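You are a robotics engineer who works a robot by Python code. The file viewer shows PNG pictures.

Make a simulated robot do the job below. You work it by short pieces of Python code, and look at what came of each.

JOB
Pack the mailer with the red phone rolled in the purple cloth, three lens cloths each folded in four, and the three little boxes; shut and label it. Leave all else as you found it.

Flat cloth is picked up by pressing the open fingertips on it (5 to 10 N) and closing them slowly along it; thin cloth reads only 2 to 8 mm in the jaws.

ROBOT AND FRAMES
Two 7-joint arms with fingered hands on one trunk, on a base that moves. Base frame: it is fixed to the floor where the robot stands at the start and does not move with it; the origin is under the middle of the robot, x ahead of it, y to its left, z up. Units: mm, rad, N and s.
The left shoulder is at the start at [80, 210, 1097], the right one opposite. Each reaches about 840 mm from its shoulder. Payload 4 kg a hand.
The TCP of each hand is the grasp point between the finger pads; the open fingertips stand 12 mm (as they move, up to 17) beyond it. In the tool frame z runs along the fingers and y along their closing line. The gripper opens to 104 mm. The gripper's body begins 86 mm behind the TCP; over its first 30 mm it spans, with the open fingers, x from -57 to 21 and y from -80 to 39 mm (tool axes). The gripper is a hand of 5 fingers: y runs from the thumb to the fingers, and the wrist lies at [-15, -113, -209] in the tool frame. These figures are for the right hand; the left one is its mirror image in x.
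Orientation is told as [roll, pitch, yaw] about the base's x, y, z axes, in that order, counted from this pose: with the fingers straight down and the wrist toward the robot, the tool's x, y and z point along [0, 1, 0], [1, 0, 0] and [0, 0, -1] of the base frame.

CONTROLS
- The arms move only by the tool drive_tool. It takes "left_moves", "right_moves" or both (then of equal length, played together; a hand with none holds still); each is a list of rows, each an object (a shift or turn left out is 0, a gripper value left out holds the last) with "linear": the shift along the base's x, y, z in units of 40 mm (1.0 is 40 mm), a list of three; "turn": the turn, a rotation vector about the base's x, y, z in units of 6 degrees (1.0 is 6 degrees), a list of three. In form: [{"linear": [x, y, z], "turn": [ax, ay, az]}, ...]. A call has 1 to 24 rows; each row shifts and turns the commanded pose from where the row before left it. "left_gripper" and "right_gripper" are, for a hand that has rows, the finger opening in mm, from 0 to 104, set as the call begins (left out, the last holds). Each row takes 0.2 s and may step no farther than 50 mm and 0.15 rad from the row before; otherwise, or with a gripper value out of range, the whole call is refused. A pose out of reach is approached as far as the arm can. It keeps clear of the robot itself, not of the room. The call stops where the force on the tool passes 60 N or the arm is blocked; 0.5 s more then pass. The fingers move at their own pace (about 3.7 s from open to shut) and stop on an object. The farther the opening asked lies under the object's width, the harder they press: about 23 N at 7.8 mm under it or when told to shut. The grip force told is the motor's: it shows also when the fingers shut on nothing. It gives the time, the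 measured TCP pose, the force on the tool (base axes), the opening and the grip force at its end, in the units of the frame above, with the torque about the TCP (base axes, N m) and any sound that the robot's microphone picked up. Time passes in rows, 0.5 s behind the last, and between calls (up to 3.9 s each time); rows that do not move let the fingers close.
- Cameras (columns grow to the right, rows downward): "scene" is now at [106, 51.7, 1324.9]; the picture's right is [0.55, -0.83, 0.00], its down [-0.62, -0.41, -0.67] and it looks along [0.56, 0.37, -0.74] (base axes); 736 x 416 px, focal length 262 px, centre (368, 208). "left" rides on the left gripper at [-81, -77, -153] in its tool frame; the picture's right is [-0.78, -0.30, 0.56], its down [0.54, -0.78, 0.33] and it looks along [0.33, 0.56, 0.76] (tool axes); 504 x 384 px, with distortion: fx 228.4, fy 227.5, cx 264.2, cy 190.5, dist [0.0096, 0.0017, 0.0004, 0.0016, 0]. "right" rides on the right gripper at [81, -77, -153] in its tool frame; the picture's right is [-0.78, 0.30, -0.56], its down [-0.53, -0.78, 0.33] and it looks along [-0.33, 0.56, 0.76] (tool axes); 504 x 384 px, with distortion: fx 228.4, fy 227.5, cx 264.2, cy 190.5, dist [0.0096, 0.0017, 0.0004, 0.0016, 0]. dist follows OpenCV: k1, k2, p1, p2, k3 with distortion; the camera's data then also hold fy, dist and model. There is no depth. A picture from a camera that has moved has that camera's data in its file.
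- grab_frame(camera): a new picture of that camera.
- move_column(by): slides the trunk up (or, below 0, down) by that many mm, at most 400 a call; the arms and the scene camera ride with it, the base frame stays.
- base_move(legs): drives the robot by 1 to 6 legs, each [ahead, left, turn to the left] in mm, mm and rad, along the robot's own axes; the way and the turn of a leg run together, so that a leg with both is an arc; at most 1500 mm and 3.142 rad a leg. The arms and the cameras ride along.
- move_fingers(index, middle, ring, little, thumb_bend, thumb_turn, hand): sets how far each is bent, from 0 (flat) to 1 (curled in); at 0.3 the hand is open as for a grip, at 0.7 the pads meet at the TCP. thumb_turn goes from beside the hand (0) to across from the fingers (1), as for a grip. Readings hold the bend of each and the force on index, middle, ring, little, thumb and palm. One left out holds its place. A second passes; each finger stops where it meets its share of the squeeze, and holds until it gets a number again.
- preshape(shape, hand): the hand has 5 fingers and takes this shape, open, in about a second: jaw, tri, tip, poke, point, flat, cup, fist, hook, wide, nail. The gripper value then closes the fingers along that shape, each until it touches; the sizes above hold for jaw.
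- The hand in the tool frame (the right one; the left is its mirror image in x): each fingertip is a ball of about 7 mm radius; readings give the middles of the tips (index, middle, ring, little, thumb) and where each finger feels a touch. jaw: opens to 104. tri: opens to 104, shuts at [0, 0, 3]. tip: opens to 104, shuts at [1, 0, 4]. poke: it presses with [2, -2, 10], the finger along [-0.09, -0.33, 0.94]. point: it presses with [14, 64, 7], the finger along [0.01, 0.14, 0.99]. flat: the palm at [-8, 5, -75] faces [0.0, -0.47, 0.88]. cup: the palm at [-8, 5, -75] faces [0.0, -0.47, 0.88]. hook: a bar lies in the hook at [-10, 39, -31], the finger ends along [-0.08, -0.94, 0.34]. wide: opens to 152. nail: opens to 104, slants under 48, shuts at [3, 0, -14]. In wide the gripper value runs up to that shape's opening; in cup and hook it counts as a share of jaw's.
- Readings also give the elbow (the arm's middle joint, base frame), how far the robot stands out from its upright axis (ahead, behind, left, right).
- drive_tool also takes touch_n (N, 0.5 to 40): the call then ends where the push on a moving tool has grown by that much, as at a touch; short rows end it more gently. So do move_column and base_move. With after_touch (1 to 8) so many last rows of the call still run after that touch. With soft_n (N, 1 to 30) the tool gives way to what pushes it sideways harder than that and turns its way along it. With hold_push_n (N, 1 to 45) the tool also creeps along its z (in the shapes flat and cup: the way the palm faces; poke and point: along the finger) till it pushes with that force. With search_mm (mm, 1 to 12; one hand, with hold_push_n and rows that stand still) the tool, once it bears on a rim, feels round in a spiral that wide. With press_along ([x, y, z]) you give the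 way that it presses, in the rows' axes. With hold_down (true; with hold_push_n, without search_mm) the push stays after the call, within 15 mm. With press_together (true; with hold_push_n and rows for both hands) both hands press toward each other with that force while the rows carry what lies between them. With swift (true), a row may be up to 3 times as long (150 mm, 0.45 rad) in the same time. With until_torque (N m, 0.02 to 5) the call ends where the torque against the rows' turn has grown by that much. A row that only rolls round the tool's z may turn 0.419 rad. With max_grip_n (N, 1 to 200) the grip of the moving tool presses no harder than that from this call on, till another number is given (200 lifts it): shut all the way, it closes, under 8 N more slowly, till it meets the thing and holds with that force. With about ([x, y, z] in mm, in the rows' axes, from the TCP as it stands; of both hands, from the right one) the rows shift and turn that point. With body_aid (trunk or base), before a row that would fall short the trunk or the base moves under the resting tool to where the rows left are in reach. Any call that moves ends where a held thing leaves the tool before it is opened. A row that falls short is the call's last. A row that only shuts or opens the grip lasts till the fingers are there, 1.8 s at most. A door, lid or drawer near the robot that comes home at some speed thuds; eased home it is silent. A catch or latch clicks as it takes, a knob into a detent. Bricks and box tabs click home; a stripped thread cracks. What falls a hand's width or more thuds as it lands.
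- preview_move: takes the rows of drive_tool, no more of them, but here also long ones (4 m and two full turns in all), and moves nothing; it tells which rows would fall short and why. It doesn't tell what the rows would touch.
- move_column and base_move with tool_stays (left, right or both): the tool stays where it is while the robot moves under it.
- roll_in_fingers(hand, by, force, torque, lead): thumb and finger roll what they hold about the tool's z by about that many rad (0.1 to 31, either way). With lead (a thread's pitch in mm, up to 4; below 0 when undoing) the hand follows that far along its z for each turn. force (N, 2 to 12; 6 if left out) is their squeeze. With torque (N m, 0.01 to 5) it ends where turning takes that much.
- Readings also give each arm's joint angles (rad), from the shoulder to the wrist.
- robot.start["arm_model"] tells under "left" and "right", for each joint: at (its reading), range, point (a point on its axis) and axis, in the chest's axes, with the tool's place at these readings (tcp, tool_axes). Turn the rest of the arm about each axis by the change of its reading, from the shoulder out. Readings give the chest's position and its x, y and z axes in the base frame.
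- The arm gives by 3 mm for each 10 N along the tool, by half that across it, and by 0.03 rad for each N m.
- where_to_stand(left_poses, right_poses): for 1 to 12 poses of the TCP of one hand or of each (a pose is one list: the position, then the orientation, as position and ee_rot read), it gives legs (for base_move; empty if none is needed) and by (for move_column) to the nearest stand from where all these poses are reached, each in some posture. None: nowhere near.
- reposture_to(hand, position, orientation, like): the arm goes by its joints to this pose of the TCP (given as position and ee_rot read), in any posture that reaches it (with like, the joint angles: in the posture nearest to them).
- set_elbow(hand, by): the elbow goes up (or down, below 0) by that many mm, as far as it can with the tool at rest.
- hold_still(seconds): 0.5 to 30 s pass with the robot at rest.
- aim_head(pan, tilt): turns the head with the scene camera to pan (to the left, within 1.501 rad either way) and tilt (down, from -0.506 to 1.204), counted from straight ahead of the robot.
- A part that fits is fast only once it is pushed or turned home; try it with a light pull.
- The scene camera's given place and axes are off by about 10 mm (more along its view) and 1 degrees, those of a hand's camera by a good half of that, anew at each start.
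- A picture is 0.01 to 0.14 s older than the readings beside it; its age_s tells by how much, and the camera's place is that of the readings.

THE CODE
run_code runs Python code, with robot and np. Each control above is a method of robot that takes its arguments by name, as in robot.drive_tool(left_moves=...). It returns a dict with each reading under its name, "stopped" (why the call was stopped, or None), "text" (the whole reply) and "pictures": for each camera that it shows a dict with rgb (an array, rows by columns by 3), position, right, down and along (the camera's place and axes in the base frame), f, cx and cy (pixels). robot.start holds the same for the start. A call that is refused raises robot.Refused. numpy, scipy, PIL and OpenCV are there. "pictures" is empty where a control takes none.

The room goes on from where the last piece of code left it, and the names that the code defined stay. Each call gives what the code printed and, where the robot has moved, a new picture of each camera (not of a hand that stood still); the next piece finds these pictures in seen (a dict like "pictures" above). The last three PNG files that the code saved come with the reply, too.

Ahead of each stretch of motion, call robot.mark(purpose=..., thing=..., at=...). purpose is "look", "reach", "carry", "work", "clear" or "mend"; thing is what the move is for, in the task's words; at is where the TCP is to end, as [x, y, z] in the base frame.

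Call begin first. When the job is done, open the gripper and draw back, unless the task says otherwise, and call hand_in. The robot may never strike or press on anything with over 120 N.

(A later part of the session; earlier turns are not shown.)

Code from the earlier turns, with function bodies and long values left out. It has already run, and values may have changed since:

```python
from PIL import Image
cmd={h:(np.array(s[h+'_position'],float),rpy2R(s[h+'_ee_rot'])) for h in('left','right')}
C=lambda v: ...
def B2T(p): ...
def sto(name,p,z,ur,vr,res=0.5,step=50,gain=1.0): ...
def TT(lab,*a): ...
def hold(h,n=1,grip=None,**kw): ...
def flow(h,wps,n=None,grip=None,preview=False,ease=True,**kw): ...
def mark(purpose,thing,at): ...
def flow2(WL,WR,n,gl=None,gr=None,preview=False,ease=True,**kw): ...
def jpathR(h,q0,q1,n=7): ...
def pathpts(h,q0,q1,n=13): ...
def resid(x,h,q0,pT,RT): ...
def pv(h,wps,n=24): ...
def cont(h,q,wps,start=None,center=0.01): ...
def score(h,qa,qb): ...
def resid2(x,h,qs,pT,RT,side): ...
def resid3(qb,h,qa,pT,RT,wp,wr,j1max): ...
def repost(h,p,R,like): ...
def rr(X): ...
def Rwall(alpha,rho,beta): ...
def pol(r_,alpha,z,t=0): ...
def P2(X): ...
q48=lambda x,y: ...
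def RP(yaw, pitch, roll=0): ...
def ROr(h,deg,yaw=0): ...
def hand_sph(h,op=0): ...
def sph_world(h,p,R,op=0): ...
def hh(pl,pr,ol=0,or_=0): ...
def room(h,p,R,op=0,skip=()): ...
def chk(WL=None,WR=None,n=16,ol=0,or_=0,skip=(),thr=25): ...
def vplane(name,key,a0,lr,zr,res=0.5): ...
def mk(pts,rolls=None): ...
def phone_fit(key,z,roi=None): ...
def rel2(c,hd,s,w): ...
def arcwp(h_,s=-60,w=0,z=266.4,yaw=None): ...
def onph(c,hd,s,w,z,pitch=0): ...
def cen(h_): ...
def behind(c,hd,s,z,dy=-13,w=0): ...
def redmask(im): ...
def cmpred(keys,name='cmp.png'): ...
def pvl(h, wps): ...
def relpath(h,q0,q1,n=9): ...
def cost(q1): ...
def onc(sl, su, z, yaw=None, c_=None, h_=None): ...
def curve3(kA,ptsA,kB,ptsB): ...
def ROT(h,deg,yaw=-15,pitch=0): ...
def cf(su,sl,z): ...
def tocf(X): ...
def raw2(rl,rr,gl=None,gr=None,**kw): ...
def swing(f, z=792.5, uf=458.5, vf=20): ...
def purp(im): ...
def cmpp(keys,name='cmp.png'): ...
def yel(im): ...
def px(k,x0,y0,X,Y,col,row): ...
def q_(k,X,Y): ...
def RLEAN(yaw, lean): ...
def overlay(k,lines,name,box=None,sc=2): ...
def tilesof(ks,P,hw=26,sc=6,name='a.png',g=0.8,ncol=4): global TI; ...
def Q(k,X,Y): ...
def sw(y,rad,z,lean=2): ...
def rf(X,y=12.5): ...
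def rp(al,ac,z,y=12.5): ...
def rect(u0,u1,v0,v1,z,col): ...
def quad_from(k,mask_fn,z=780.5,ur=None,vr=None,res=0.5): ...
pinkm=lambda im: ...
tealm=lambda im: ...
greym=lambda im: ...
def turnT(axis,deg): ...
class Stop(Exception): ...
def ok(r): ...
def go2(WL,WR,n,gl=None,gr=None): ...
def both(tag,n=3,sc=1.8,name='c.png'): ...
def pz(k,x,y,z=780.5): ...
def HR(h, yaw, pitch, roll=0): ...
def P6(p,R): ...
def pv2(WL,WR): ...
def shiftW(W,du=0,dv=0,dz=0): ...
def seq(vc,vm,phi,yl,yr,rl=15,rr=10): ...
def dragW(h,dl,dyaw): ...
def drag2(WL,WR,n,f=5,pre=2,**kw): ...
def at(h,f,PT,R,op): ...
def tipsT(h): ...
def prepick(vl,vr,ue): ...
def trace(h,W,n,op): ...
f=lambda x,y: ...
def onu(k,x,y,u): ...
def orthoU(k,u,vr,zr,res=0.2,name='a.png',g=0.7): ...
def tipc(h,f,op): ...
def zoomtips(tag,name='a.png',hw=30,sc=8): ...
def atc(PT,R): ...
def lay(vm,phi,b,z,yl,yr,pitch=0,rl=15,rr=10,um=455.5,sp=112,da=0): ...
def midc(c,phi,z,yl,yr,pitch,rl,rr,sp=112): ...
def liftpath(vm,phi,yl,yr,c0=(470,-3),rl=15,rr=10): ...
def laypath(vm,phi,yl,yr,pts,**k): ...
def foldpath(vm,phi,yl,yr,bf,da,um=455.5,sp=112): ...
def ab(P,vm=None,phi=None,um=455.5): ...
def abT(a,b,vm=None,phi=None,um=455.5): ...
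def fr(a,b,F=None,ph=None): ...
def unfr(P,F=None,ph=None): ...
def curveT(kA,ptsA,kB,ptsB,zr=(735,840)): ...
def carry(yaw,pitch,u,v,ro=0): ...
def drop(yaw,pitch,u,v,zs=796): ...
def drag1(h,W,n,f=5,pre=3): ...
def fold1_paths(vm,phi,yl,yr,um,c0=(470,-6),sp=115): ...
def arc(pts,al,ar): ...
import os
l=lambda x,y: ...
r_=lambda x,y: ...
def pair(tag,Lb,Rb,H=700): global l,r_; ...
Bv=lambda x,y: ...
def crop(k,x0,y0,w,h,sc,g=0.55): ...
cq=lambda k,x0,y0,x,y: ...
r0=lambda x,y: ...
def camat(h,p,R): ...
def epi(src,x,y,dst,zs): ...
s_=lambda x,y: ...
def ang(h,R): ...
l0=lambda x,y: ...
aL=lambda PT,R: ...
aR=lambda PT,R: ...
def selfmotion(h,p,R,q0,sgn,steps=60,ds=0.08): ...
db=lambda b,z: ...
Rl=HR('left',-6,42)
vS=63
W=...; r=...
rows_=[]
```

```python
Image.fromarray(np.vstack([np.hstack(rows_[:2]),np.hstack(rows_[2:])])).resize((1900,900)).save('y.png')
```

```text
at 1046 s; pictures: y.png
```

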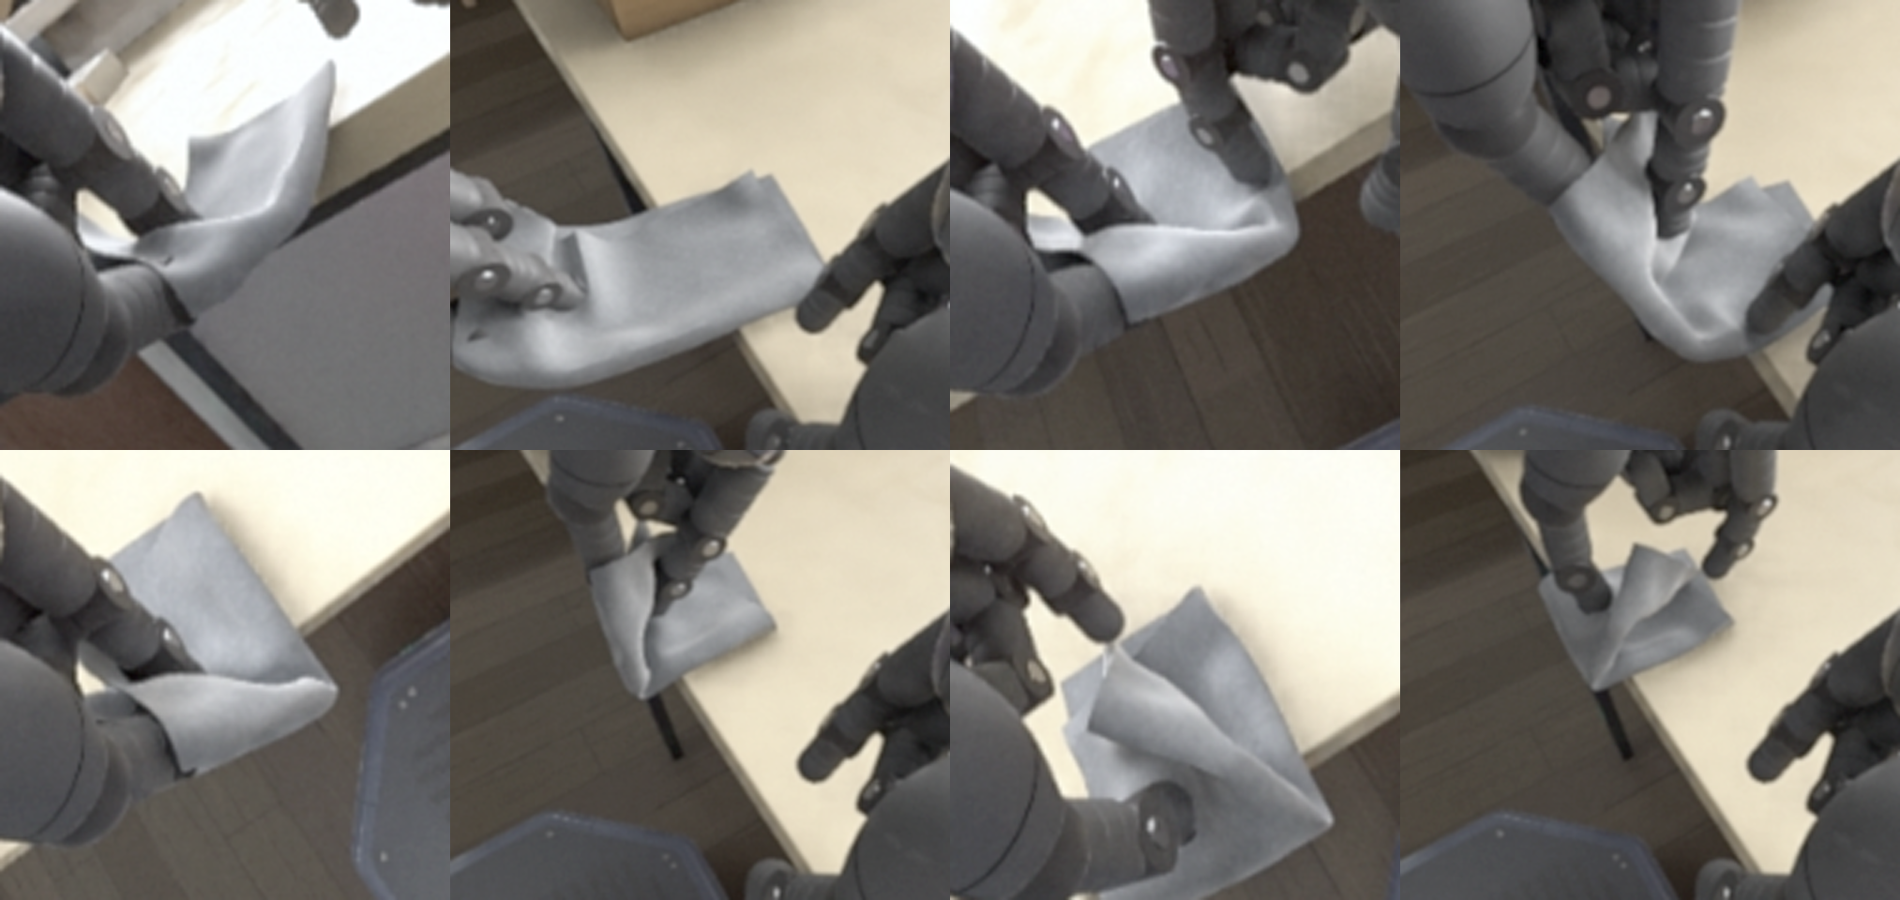

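```python
RF2=HR('right',36,-5,34); opr=30
Wr=[at('right','index',(488,9,802),RF2,opr),at('right','index',(484.5,19,795),RF2,opr),at('right','index',(484.5,19,787.3),RF2,opr)]
WL=[atc((428,53,809),HR('left',0,28,3)),atc((445,52.5,823),HR('left',-2,14,6)),atc((464,52,829),HR('left',-4,0,7))]
sv=dict(cmd); chk(None,Wr,6,0,opr); cmd['right']=Wr[-1]; chk(WL,None,9,0,opr); cmd.update(sv)
g=flow('left',WL,9,preview=True) and flow('right',Wr,6,preview=True)
if g:
    mark('work','grey lens cloth',Wr[-1][0])
    r=ok(flow('right',Wr,6)); print(tipsT('right'))
    mark('work','grey lens cloth',WL[-1][0])
    r=ok(flow('left',WL,9))
both(276); Image.fromarray(pair(276,(210,160,340,290),(150,90,310,240))).save('z.png'); sto('o.png',C('R276'),782,(400,600),(-30,130),res=0.25,step=20)
```

```text
hand-hand min (46, 0, 0) row 4 | tcp dist [101, 88, 72, 71]
   left {}
   right {'table': ((-8, 2), 5)}
hand-hand min (15, 25, 25) row 9 | tcp dist [71, 70, 68, 66, 65]
   left {}
   right {'table': ((-8, 2), 0)}
9 rows, max step 8 mm 0.090 rad: every row is in reach
6 rows, max step 9 mm 0.000 rad: every row is in reach
t 1047.8 stopped: None
right pos [466.2, 54.0, 793.5] rot [0.595, 0.068, 0.787] F [-0.4, -3.2, 2.9] T [0.41, 0.18, -0.01] open 28.6 grip 0.0 ff [2.3, 0.0, 0.0, 0.0, 0.1, 0.1] elb [200.0, -88.0, 1055.0]
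  > right joints allow a turn about the tool's z of: [0.524, -2.618]
   T: [469.3   2.5 793.5] q [0.559, -0.314, -0.354, 1.499, 0.721, -1.292, -0.913]
(array([483.5,  18. , 788.8]), array([450.5, -10.5, 792.6]))
t 1050.0 stopped: None
left pos [453.0, 103.9, 833.6] rot [-0.124, 0.0, 0.042] F [-0.8, 0.6, 1.3] T [-0.05, -0.12, -0.13] open 0.0 grip 12.2 ff [0.1, 0.1, 0.0, 0.1, 0.1, 0.1] elb [141.0, 365.0, 1067.0]
  > left joints allow a turn about the tool's z of: [0.349, -1.396]
   T: [461.7  53.6 833.6] q [-0.665, -0.415, -0.316, 1.808, 2.489, 0.967, -1.99]
at 1050 s; pictures: scene, right, left, c.png, z.png, o.png
```

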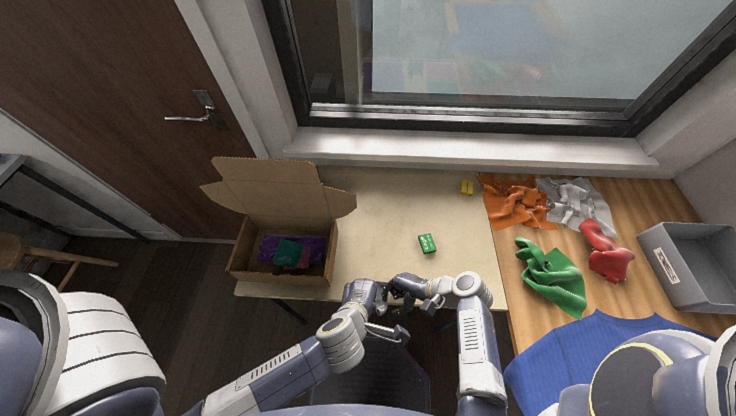

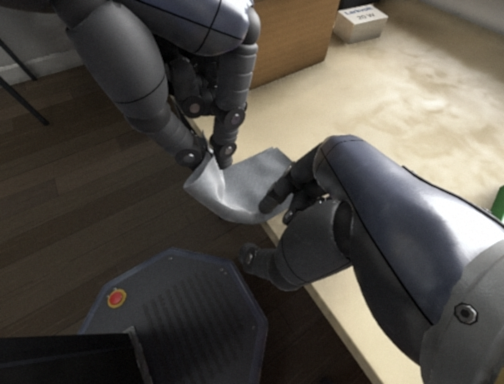

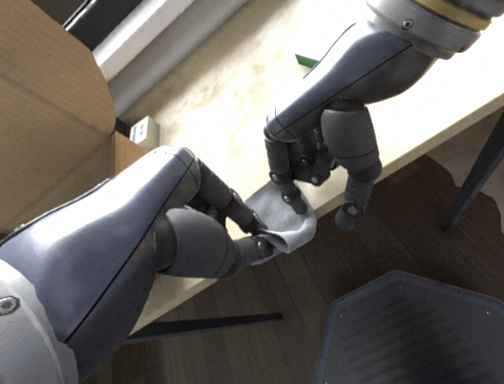

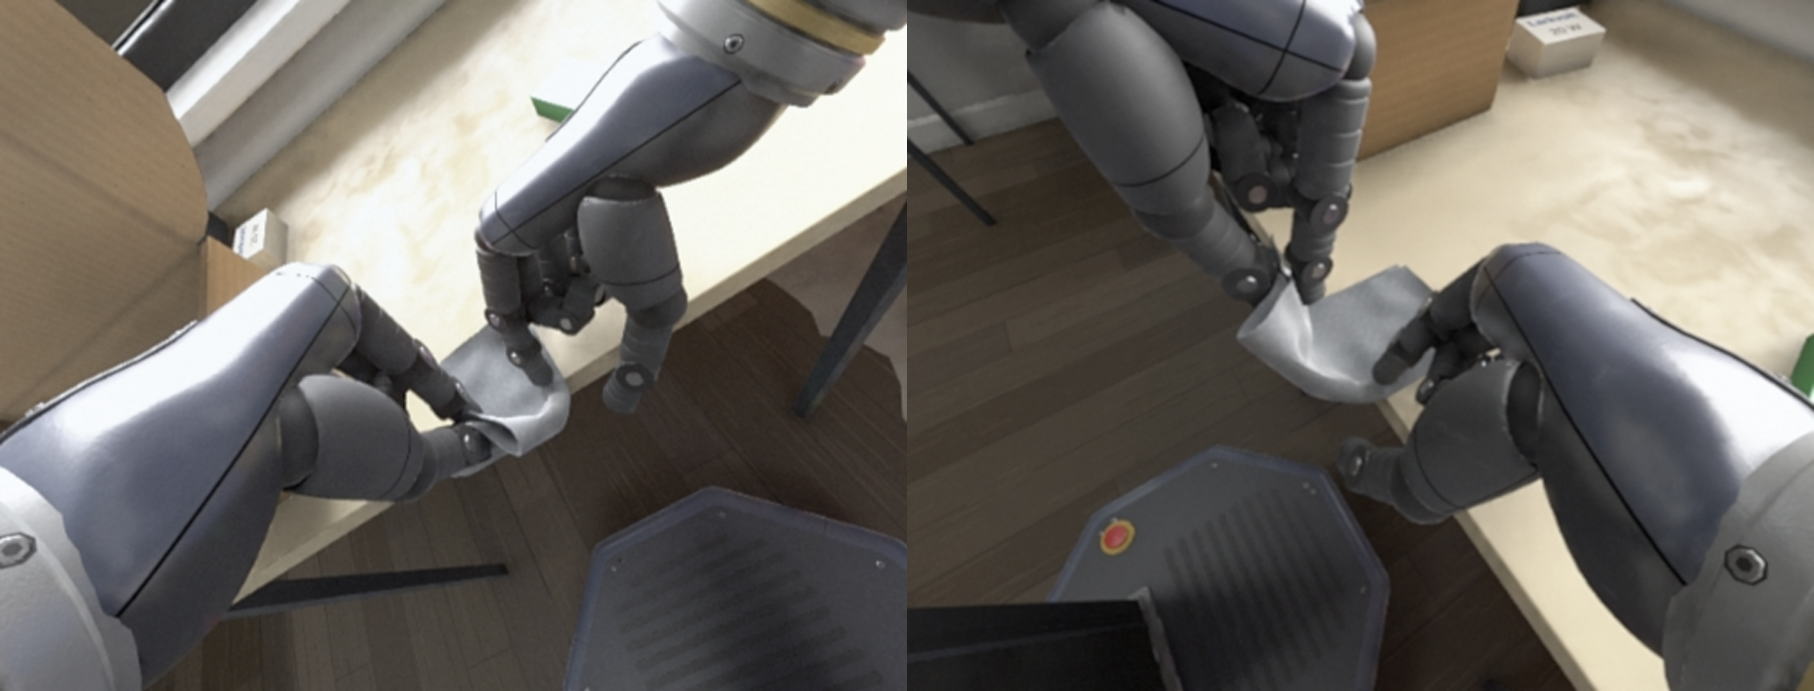

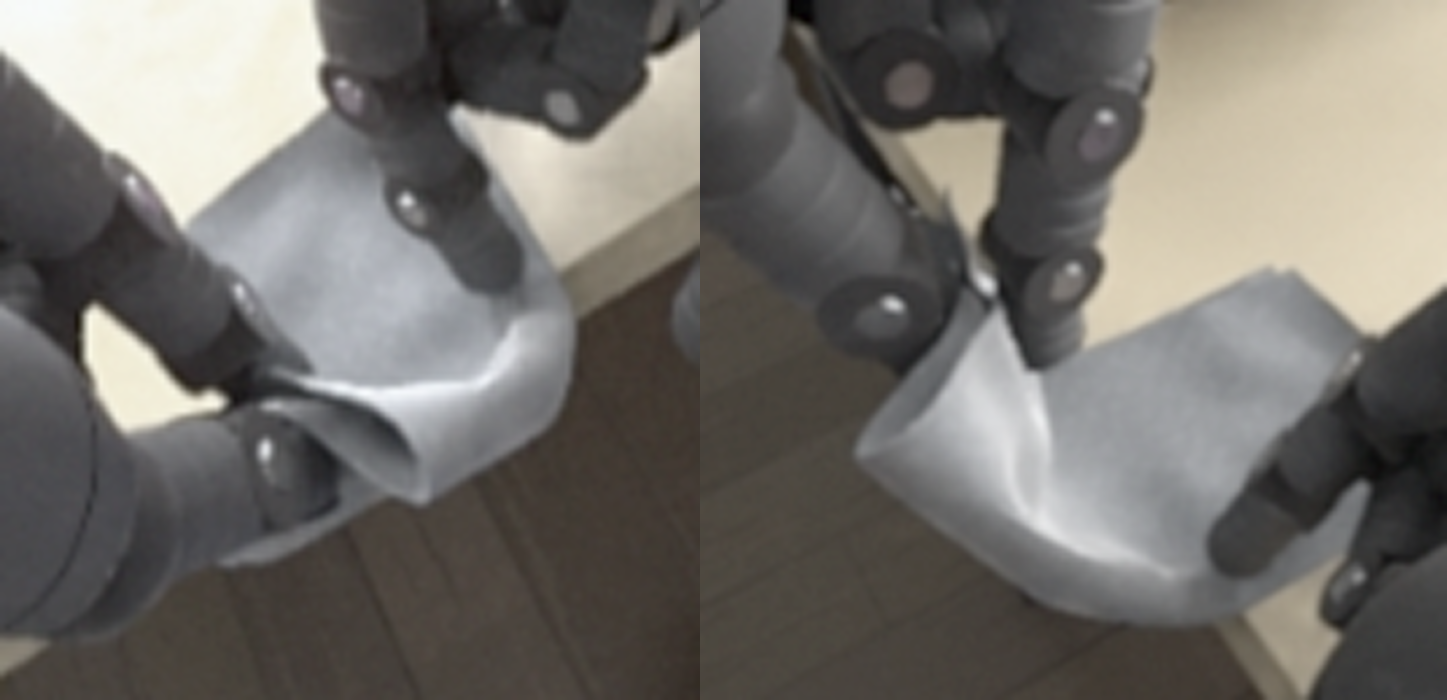

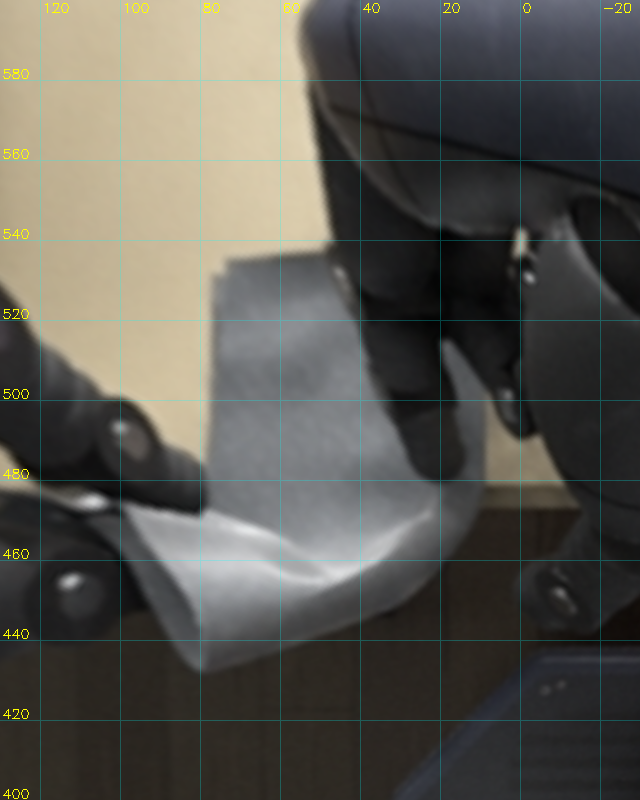

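```python
for a in ((477,50,821,-2,-8,10),(477,50,821,0,-8,12),(479,50,820,2,-10,14),(479,50,820,4,-12,16)):
    W_=[atc(a[:3],HR('left',*a[3:]))]; print(a); chk(W_,None,4,0,opr,thr=0)
TT('tube end',('L276',*l(422,503)),('R276',*r_(857,457)))
TT('inner bend',('L276',*l(512,325)),('R276',*r_(1170,573)))
```

```text
(477, 50, 821, -2, -8, 10)
hand-hand min (4, 25, 25) row 3 | tcp dist [65, 61, 59]
   left {}
   right {'table': ((-8, 2), 0)}
(477, 50, 821, 0, -8, 12)
hand-hand min (7, 25, 25) row 3 | tcp dist [65, 61, 59]
   left {}
   right {'table': ((-8, 2), 0)}
(479, 50, 820, 2, -10, 14)
hand-hand min (9, 25, 25) row 2 | tcp dist [65, 61, 59]
   left {}
   right {'table': ((-8, 2), 0)}
(479, 50, 820, 4, -12, 16)
hand-hand min (10, 6, 7) row 4 | tcp dist [65, 61, 59]
   left {}
   right {'table': ((-8, 2), 0)}
tube end [432.9  36.2 841.1] [0.7, 0.7]
inner bend [471.4  21.6 786.4] [0.7, 0.7]
at 1050 s; pictures: none, as the robot has not moved
```

```python
RF3=HR('right',47,-5,34)
WL=[atc((473,50.5,826),HR('left',0,-5,9)),atc((481,48,820),HR('left',4,-10,11))]
WR=[at('right','index',(484.5,19,787.3),HR('right',43,-5,34),opr),at('right','index',(484.5,19,787.3),RF3,opr)]
chk(WL,WR,6,0,opr,thr=0)
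if flow2(WL,WR,5,preview=True):
    r=ok(flow2(WL,WR,5)); print([tipsT(h) for h in cmd])
both(277,name='b.png'); os.remove('b.png'); Image.fromarray(pair(277,(210,160,340,290),(150,90,310,240))).save('z.png')
```

```text
hand-hand min (0, 6, 7) row 6 | tcp dist [65, 64, 61, 59]
   left {}
   right {'table': ((-8, 2), 0)}
max step 5 mm 0.059 rad: every row is in reach
t 1051.5 stopped: None
left pos [470.9, 101.6, 824.5] rot [-0.195, 0.171, 0.147] F [0.7, -0.4, 0.8] T [0.02, 0.14, -0.03] open 0.0 grip 12.4 ff [0.1, 0.1, 0.0, 0.1, 0.1, 0.0] elb [160.0, 344.0, 1054.0]
right pos [469.4, 52.1, 793.7] rot [0.595, 0.068, 0.979] F [0.1, -2.1, 3.1] T [0.28, 0.32, 0.11] open 30.8 grip 0.0 ff [2.7, 0.0, 0.0, 0.1, 0.1, 0.0] elb [229.0, -107.0, 1043.0]
  > left joints allow a turn about the tool's z of: [0.0, -1.047]
  > right joints allow a turn about the tool's z of: [2.618, -2.443]
   left T: [479.2  49.3 824.5] q [-0.602, -0.311, -0.241, 1.77, 2.77, 1.045, -2.093]
   right T: [472.3   0.3 793.7] q [0.511, -0.195, -0.393, 1.424, 0.73, -1.395, -0.956]
[(array([482.5,  46.9, 820.9]), array([468.4,  47.8, 823.1])), (array([484.2,  18.2, 788.8]), array([456.4, -15.1, 792.5]))]
at 1051 s; pictures: scene, right, left, z.png
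```

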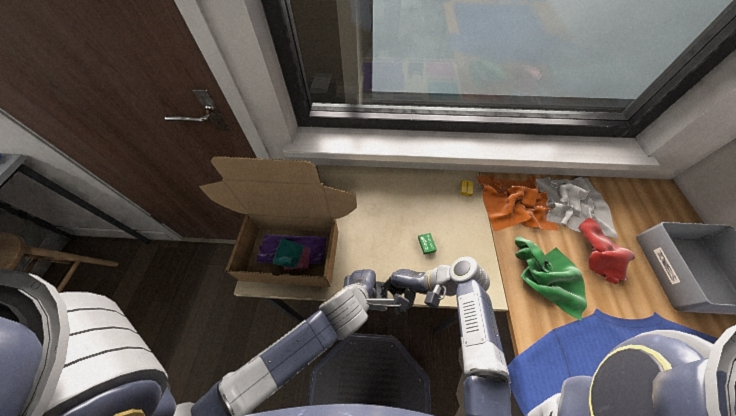

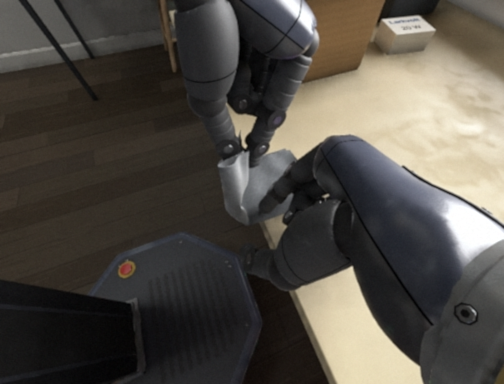

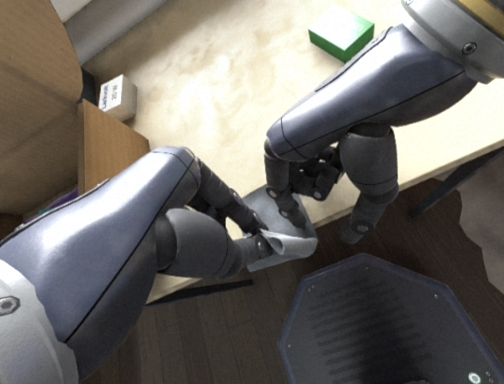

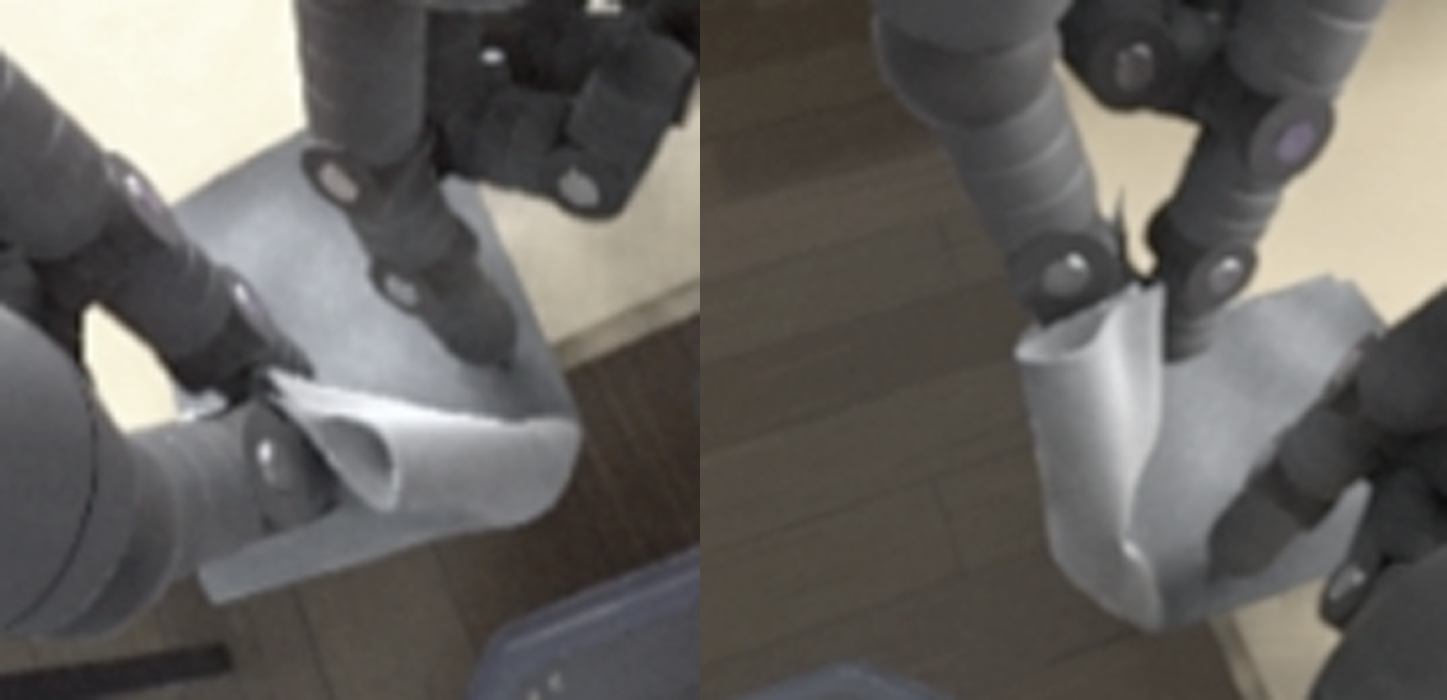

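```python
TT('tube end',('L277',*l(385,510)),('R277',*r_(1016,357)))
TT('kink',('L277',*l(582,432)),('R277',*r_(1160,630)))
TT('second bend',('L277',*l(530,522)),('R277',*r_(1052,560)))
print('open side belly',[pz('L277',*l(217,603),z).tolist() for z in (775,782,790)])
WL3=[atc((486,45,816),HR('left',6,-15,6)),atc((494,42,808),HR('left',6,-23,-2))]
WR3=[at('right','index',(486,13,798),RF3,opr),at('right','index',(490,-26,809),HR('right',44,-5,34),opr),at('right','index',(497,-68,815),RF2,opr)]
sv=dict(cmd); cmd['right']=WR3[0]; chk(WL3,WR3[1:],9,0,opr); cmd.update(sv)
print(pv('left',WL3,8))
```

```text
tube end [455.4  34.7 840.3] [0.3, 0.3]
kink [464.8  12.4 776.5] [1.3, 1.3]
second bend [451.2  24.2 796.1] [0.1, 0.1]
open side belly [[460.89051403668293, 87.43834422210273, 775.0], [460.0584639349657, 84.57867284832014, 782.0], [459.1075495330031, 81.31047699256862, 790.0]]
hand-hand min (5, 6, 7) row 0 | tcp dist [59, 71, 89, 107, 124]
   left {'table': ((17, 0), 9)}
   right {'table': ((-2, 2), 0)}
every row is in reach
at 1051 s; pictures: scene
```

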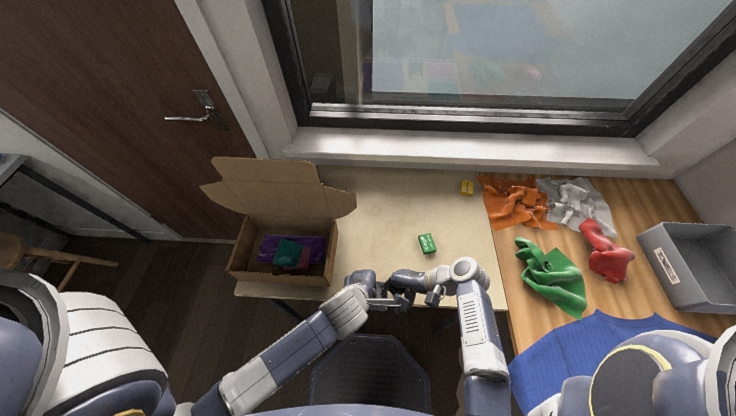

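```python
WL3=[atc((486,45,817),HR('left',8,-14,6)),atc((497,40,807),HR('left',14,-22,-5))]
print(pv('left',WL3,8))
r=ok(flow('right',WR3[:1],2))
chk(WL3,WR3[1:],9,0,opr)
if flow2(WL3,WR3[1:],9,preview=True):
    mark('work','grey lens cloth',WL3[-1][0])
    r=ok(flow2(WL3,WR3[1:],9)); print(tipsT('left'))
both(278); Image.fromarray(pair(278,(210,160,340,290),(170,80,320,220))).save('z.png'); sto('o.png',C('R278'),782,(400,600),(-30,130),res=0.25,step=20)
```

```text
every row is in reach
t 1052.4 stopped: None
right pos [472.3, 46.0, 802.6] rot [0.592, 0.072, 0.977] F [-1.0, -1.4, 0.2] T [-0.09, 0.09, -0.1] open 31.5 grip 0.0 ff [0.0, 0.0, 0.0, 0.0, 0.0, 0.0] elb [229.0, -107.0, 1043.0]
  > right joints allow a turn about the tool's z of: [2.618, -2.443]
   T: [474.5  -6.1 802.6] q [0.513, -0.195, -0.379, 1.459, 0.721, -1.429, -0.944]
hand-hand min (5, 6, 7) row 0 | tcp dist [59, 71, 89, 107, 122]
   left {'table': ((16, 0), 9)}
   right {'table': ((-2, 2), 0)}
max step 12 mm 0.050 rad: every row is in reach
t 1054.7 stopped: None
left pos [489.1, 94.4, 811.5] rot [0.096, 0.381, 0.387] F [0.6, 0.1, 0.1] T [-0.1, -0.07, 0.17] open 0.0 grip 11.6 ff [0.1, 0.0, 0.0, 0.1, 0.0, 0.0] elb [251.0, 290.0, 1034.0]
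right pos [488.3, -31.5, 819.6] rot [0.599, 0.07, 0.787] F [-1.1, -2.3, 1.3] T [-0.13, 0.17, -0.12] open 31.9 grip 0.0 ff [0.0, 0.0, 0.0, 0.0, 0.1, 0.0] elb [230.0, -92.0, 1045.0]
  > left joints allow a turn about the tool's z of: [0.0, -6.109]
  > right joints allow a turn about the tool's z of: [2.094, -2.443]
   left T: [496.5  40.2 811.5] q [-0.97, 0.049, 0.077, 1.504, 2.861, 1.52, -2.012]
   right T: [481.9 -84.9 819.6] q [0.628, -0.208, -0.159, 1.532, 0.731, -1.573, -1.014]
(array([499.1,  39.3, 806.8]), array([485.9,  37. , 812.2]))
at 1055 s; pictures: scene, right, left, c.png, z.png, o.png
```

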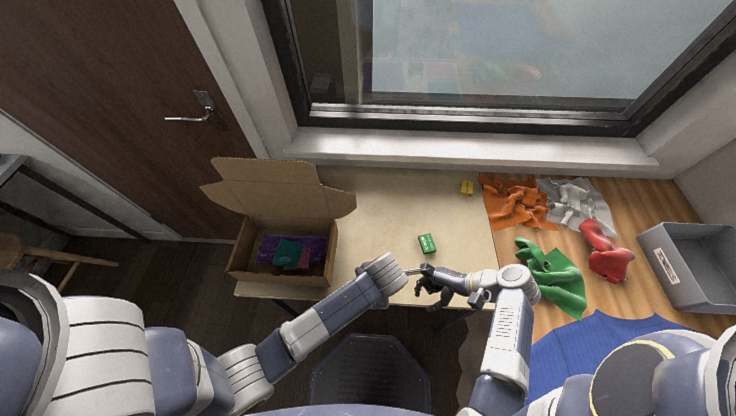

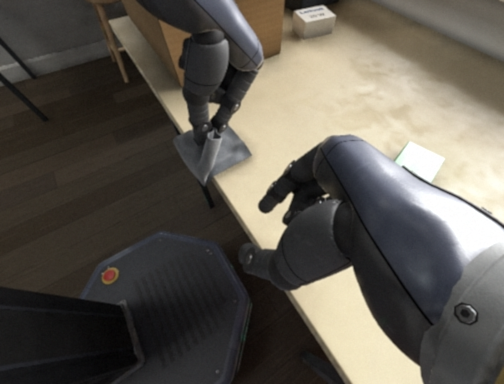

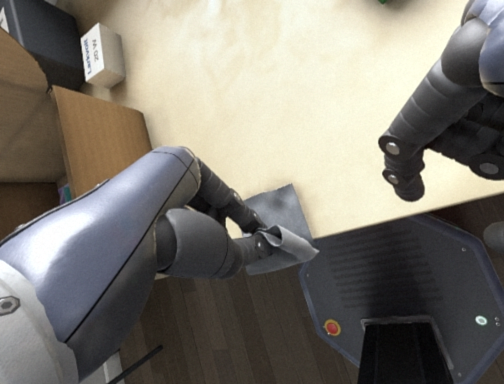

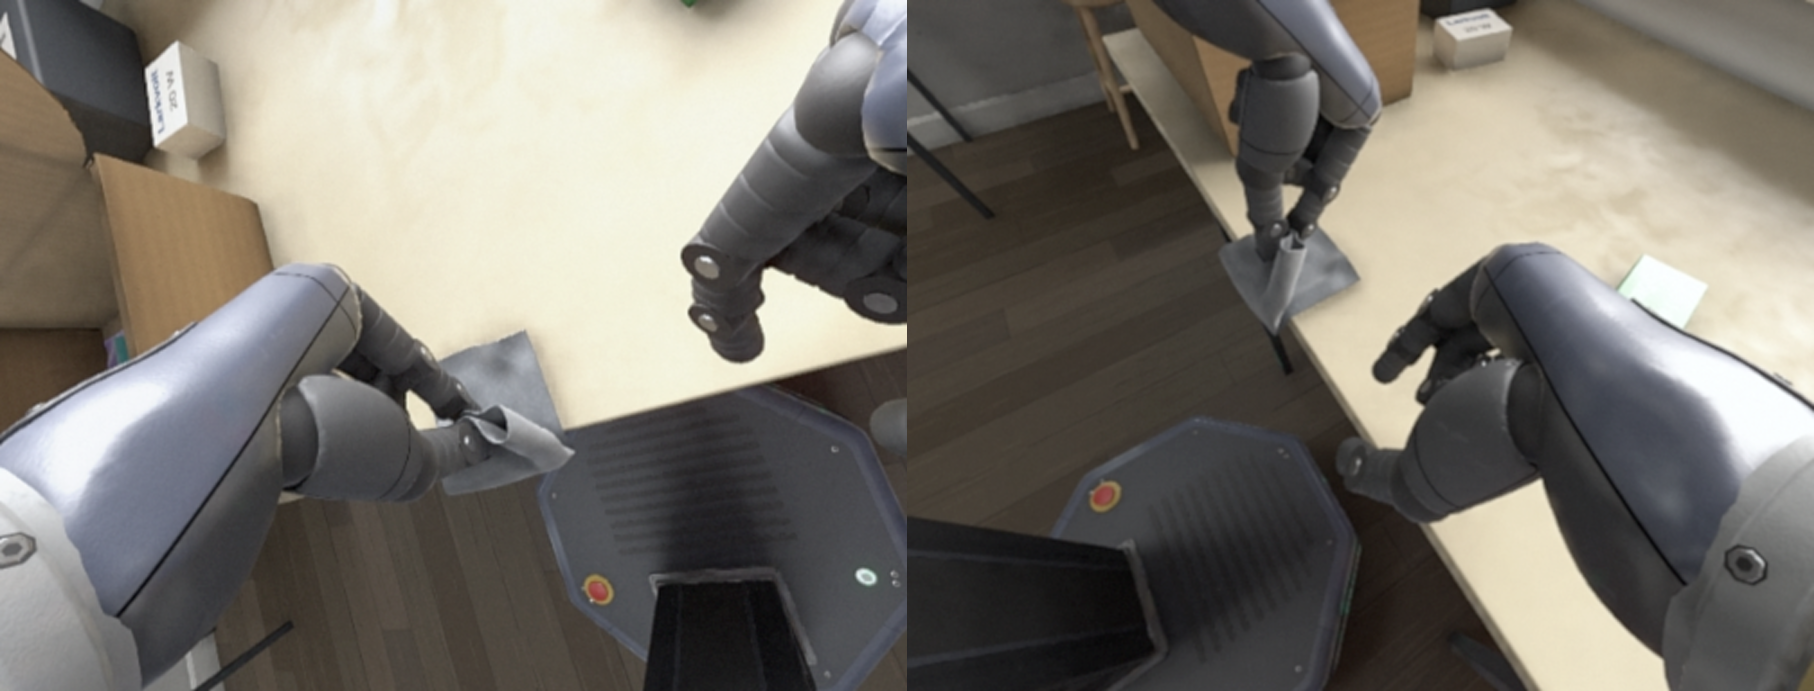

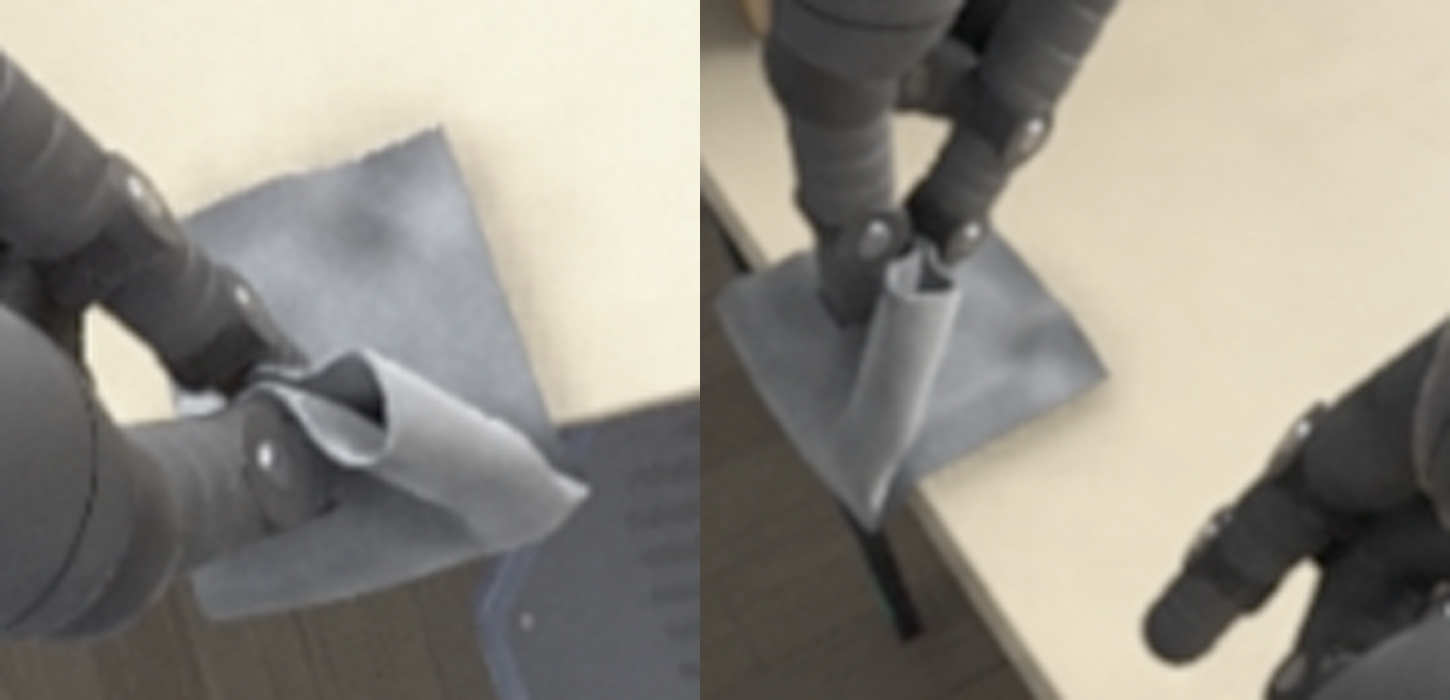

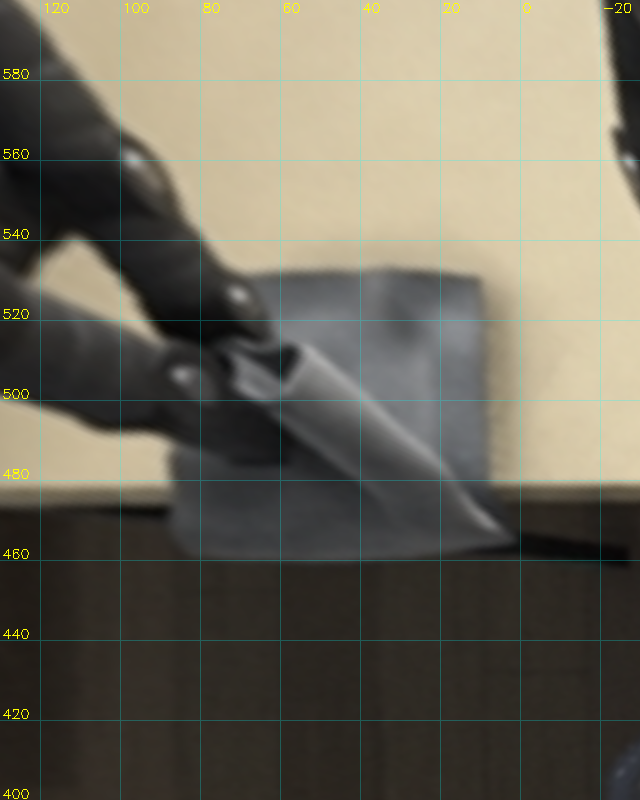

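```python
TT('tube end',('L278',*l(390,440)),('R278',*r_(925,295)))
for ro in (-8,-14,-20):
    W_=[atc((508,38,798),HR('left',12,-24,ro))]; print(ro,pv('left',W_,5)); chk(W_,None,4,0,opr,thr=15)
```

```text
tube end [490.4  10.5 832.4] [2.0, 2.0]
-8 every row is in reach
hand-hand min (30, 25, 17) row 4 | tcp dist [126, 126, 126]
   left {'table': ((7, 0), 4)}
   right {}
-14 every row is in reach
hand-hand min (11, 25, 17) row 4 | tcp dist [126, 126, 126]
   left {'table': ((6, 0), 4)}
   right {}
-20 every row is in reach
hand-hand min (-8, 25, 17) row 4 | tcp dist [126, 126, 126]
   left {'table': ((6, 0), 4)}
   right {}
at 1055 s; pictures: scene
```

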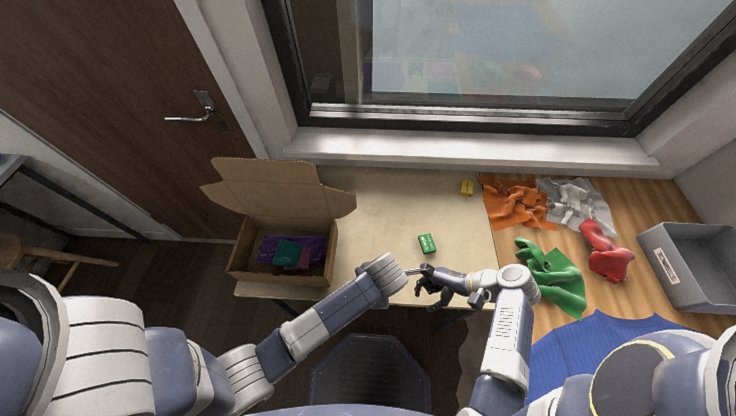

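```python
W0=[atc((508,40,798.5),HR('left',11,-24,-7))]
r=ok(flow('left',W0,4)); print(tipsT('left'))
both(279); Image.fromarray(pair(279,(210,160,340,290),(170,80,320,220))).save('z.png')
```

```text
t 1055.8 stopped: None
left pos [499.6, 95.4, 803.0] rot [0.14, 0.415, 0.356] F [0.7, -1.4, 0.1] T [0.13, 0.0, 0.13] open 0.0 grip 12.5 ff [0.1, 0.0, 0.1, 0.0, 0.0, 0.0] elb [262.0, 277.0, 1034.0]
  > left joints allow a turn about the tool's z of: [0.0, -1.745]
   T: [507.1  40.  803. ] q [-0.941, 0.106, 0.093, 1.421, 2.871, 1.518, -2.107]
(array([509.3,  39.1, 798.1]), array([496.4,  37.3, 804.1]))
at 1056 s; pictures: scene, left, c.png, z.png
```

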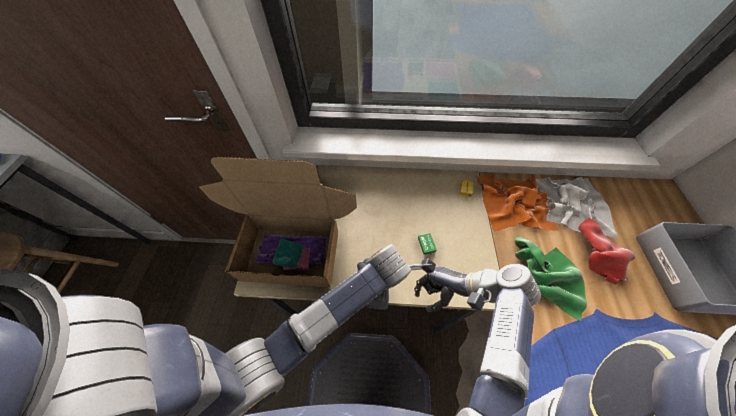

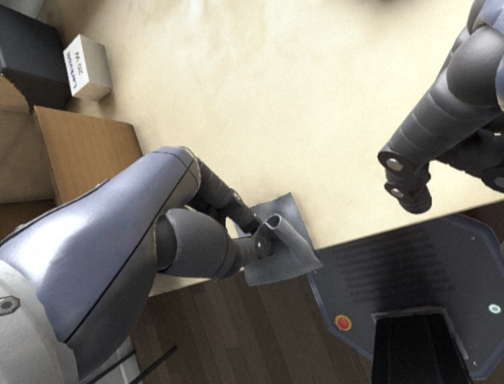

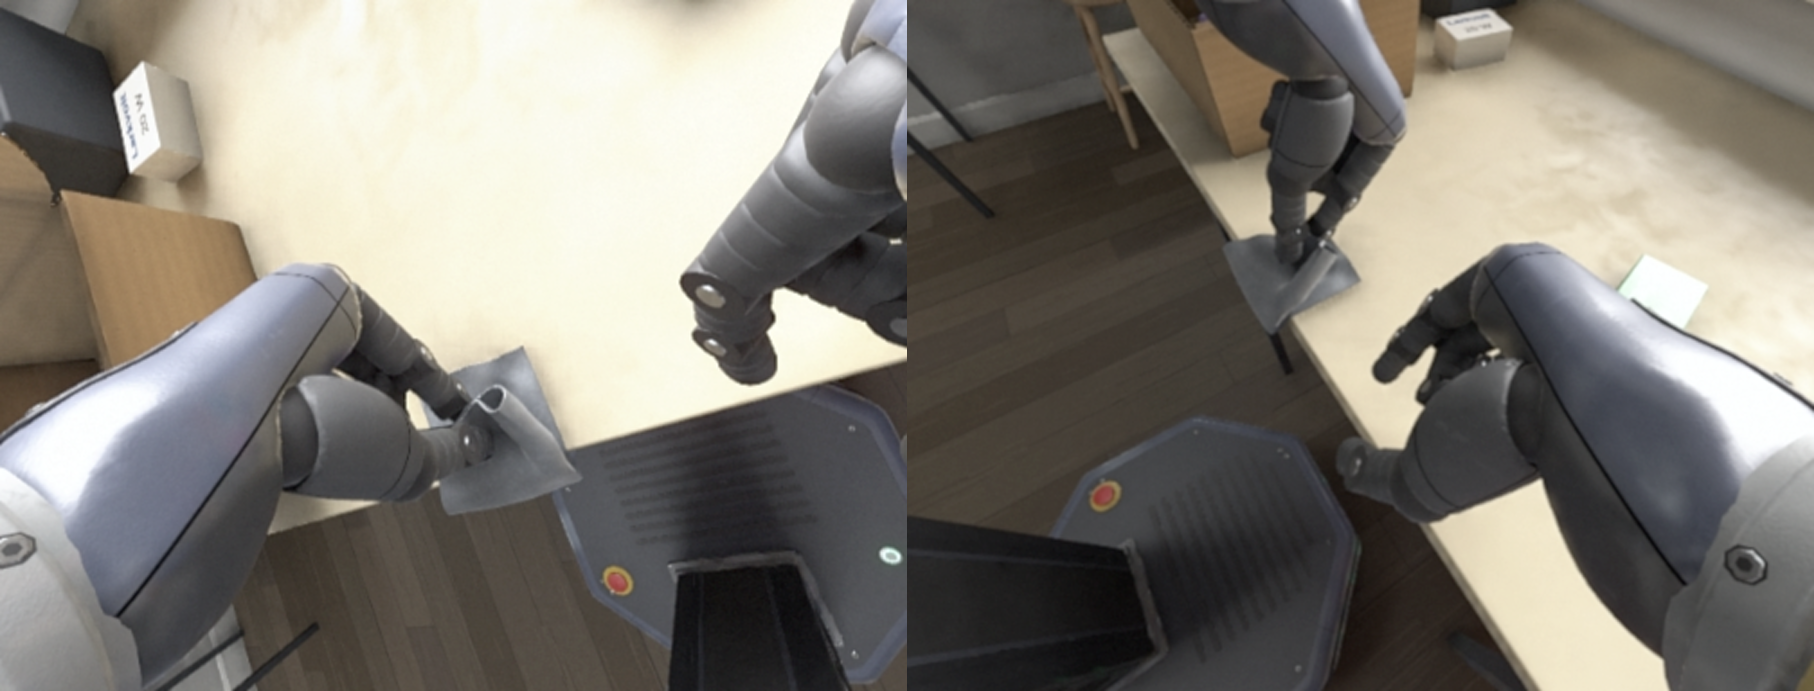

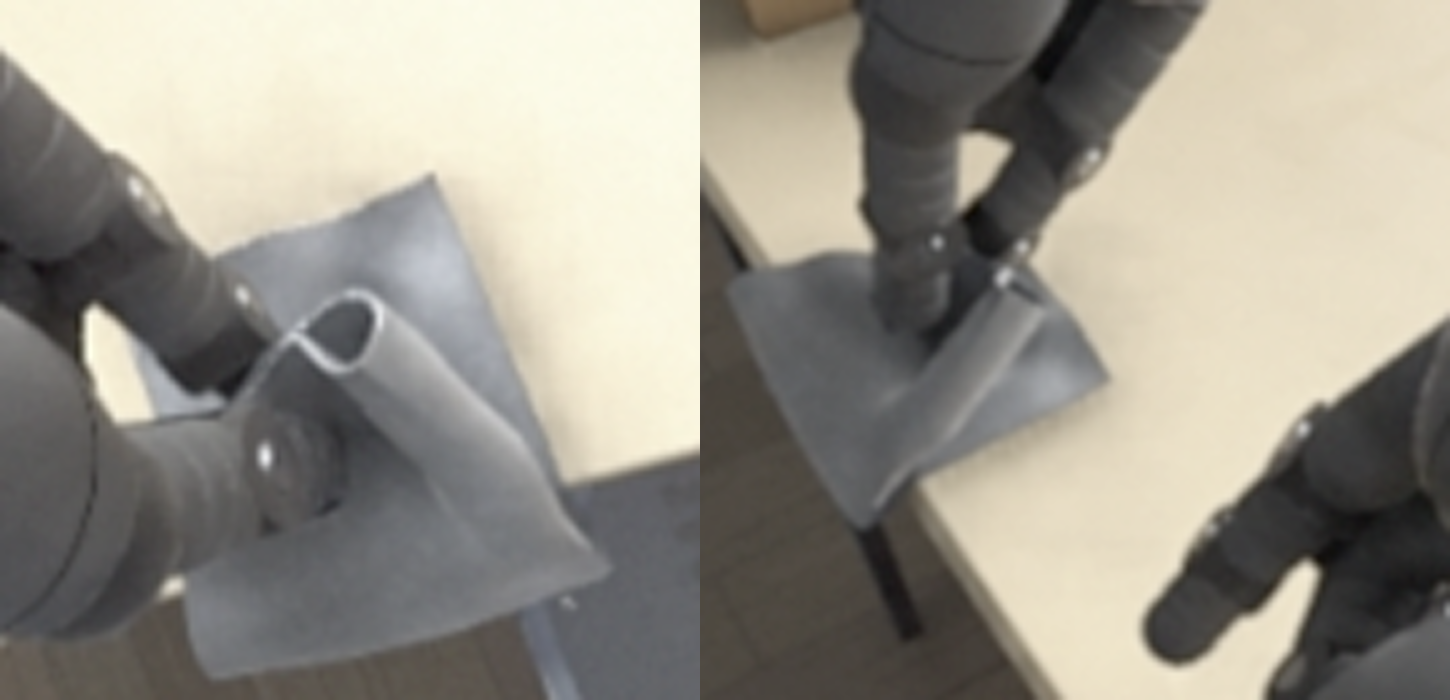

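```python
W1=[at('left','thumb',(501,38,803),HR('left',9,-17,-6),16),at('left','thumb',(505,39,801),HR('left',7,-8,-4),34),at('left','thumb',(509,40,798),HR('left',5,2,-1),50)]
for w,o in zip(W1,(16,34,50)): print(B2T(w[0]+w[1]@tipc('left','index',o)))
chk(W1,None,9,30,opr); g=flow('left',W1,9,preview=True,ease=False)
if g:
    mark('clear','grey lens cloth',W1[-1][0])
    r=ok(flow('left',W1,9,grip=50,ease=False))
    print(tipsT('left')); both(280); Image.fromarray(pair(280,(210,180,350,330),(170,80,320,220))).save('z.png'); sto('o.png',C('R280'),786,(400,600),(-30,130),res=0.25,step=20)
```

```text
[530.   43.1 793.5]
[553.   44.9 793.7]
[573.7  45.1 799.8]
hand-hand min (35, 25, 14) row 0 | tcp dist [128, 130, 134, 138, 141]
   left {'table': ((1, 0), 0)}
   right {'table': ((15, 2), 0)}
9 rows, max step 4 mm 0.054 rad: every row is in reach
t 1057.9 stopped: None
left pos [530.6, 102.6, 803.7] rot [0.021, -0.035, 0.201] F [0.6, -0.9, -1.1] T [0.32, -0.24, 0.11] open 49.9 grip 0.0 ff [0.0, 0.1, 0.0, 0.0, 0.1, 0.1] elb [226.0, 326.0, 1038.0]
  > left joints allow a turn about the tool's z of: [0.524, -5.061]
   T: [538.7  43.8 803.7] q [-1.018, -0.094, -0.007, 1.504, 2.471, 1.175, -1.843]
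(array([570.5,  47.8, 800.7]), array([505.5,  40.8, 799.3]))
at 1058 s; pictures: scene, left, c.png, z.png, o.png
```

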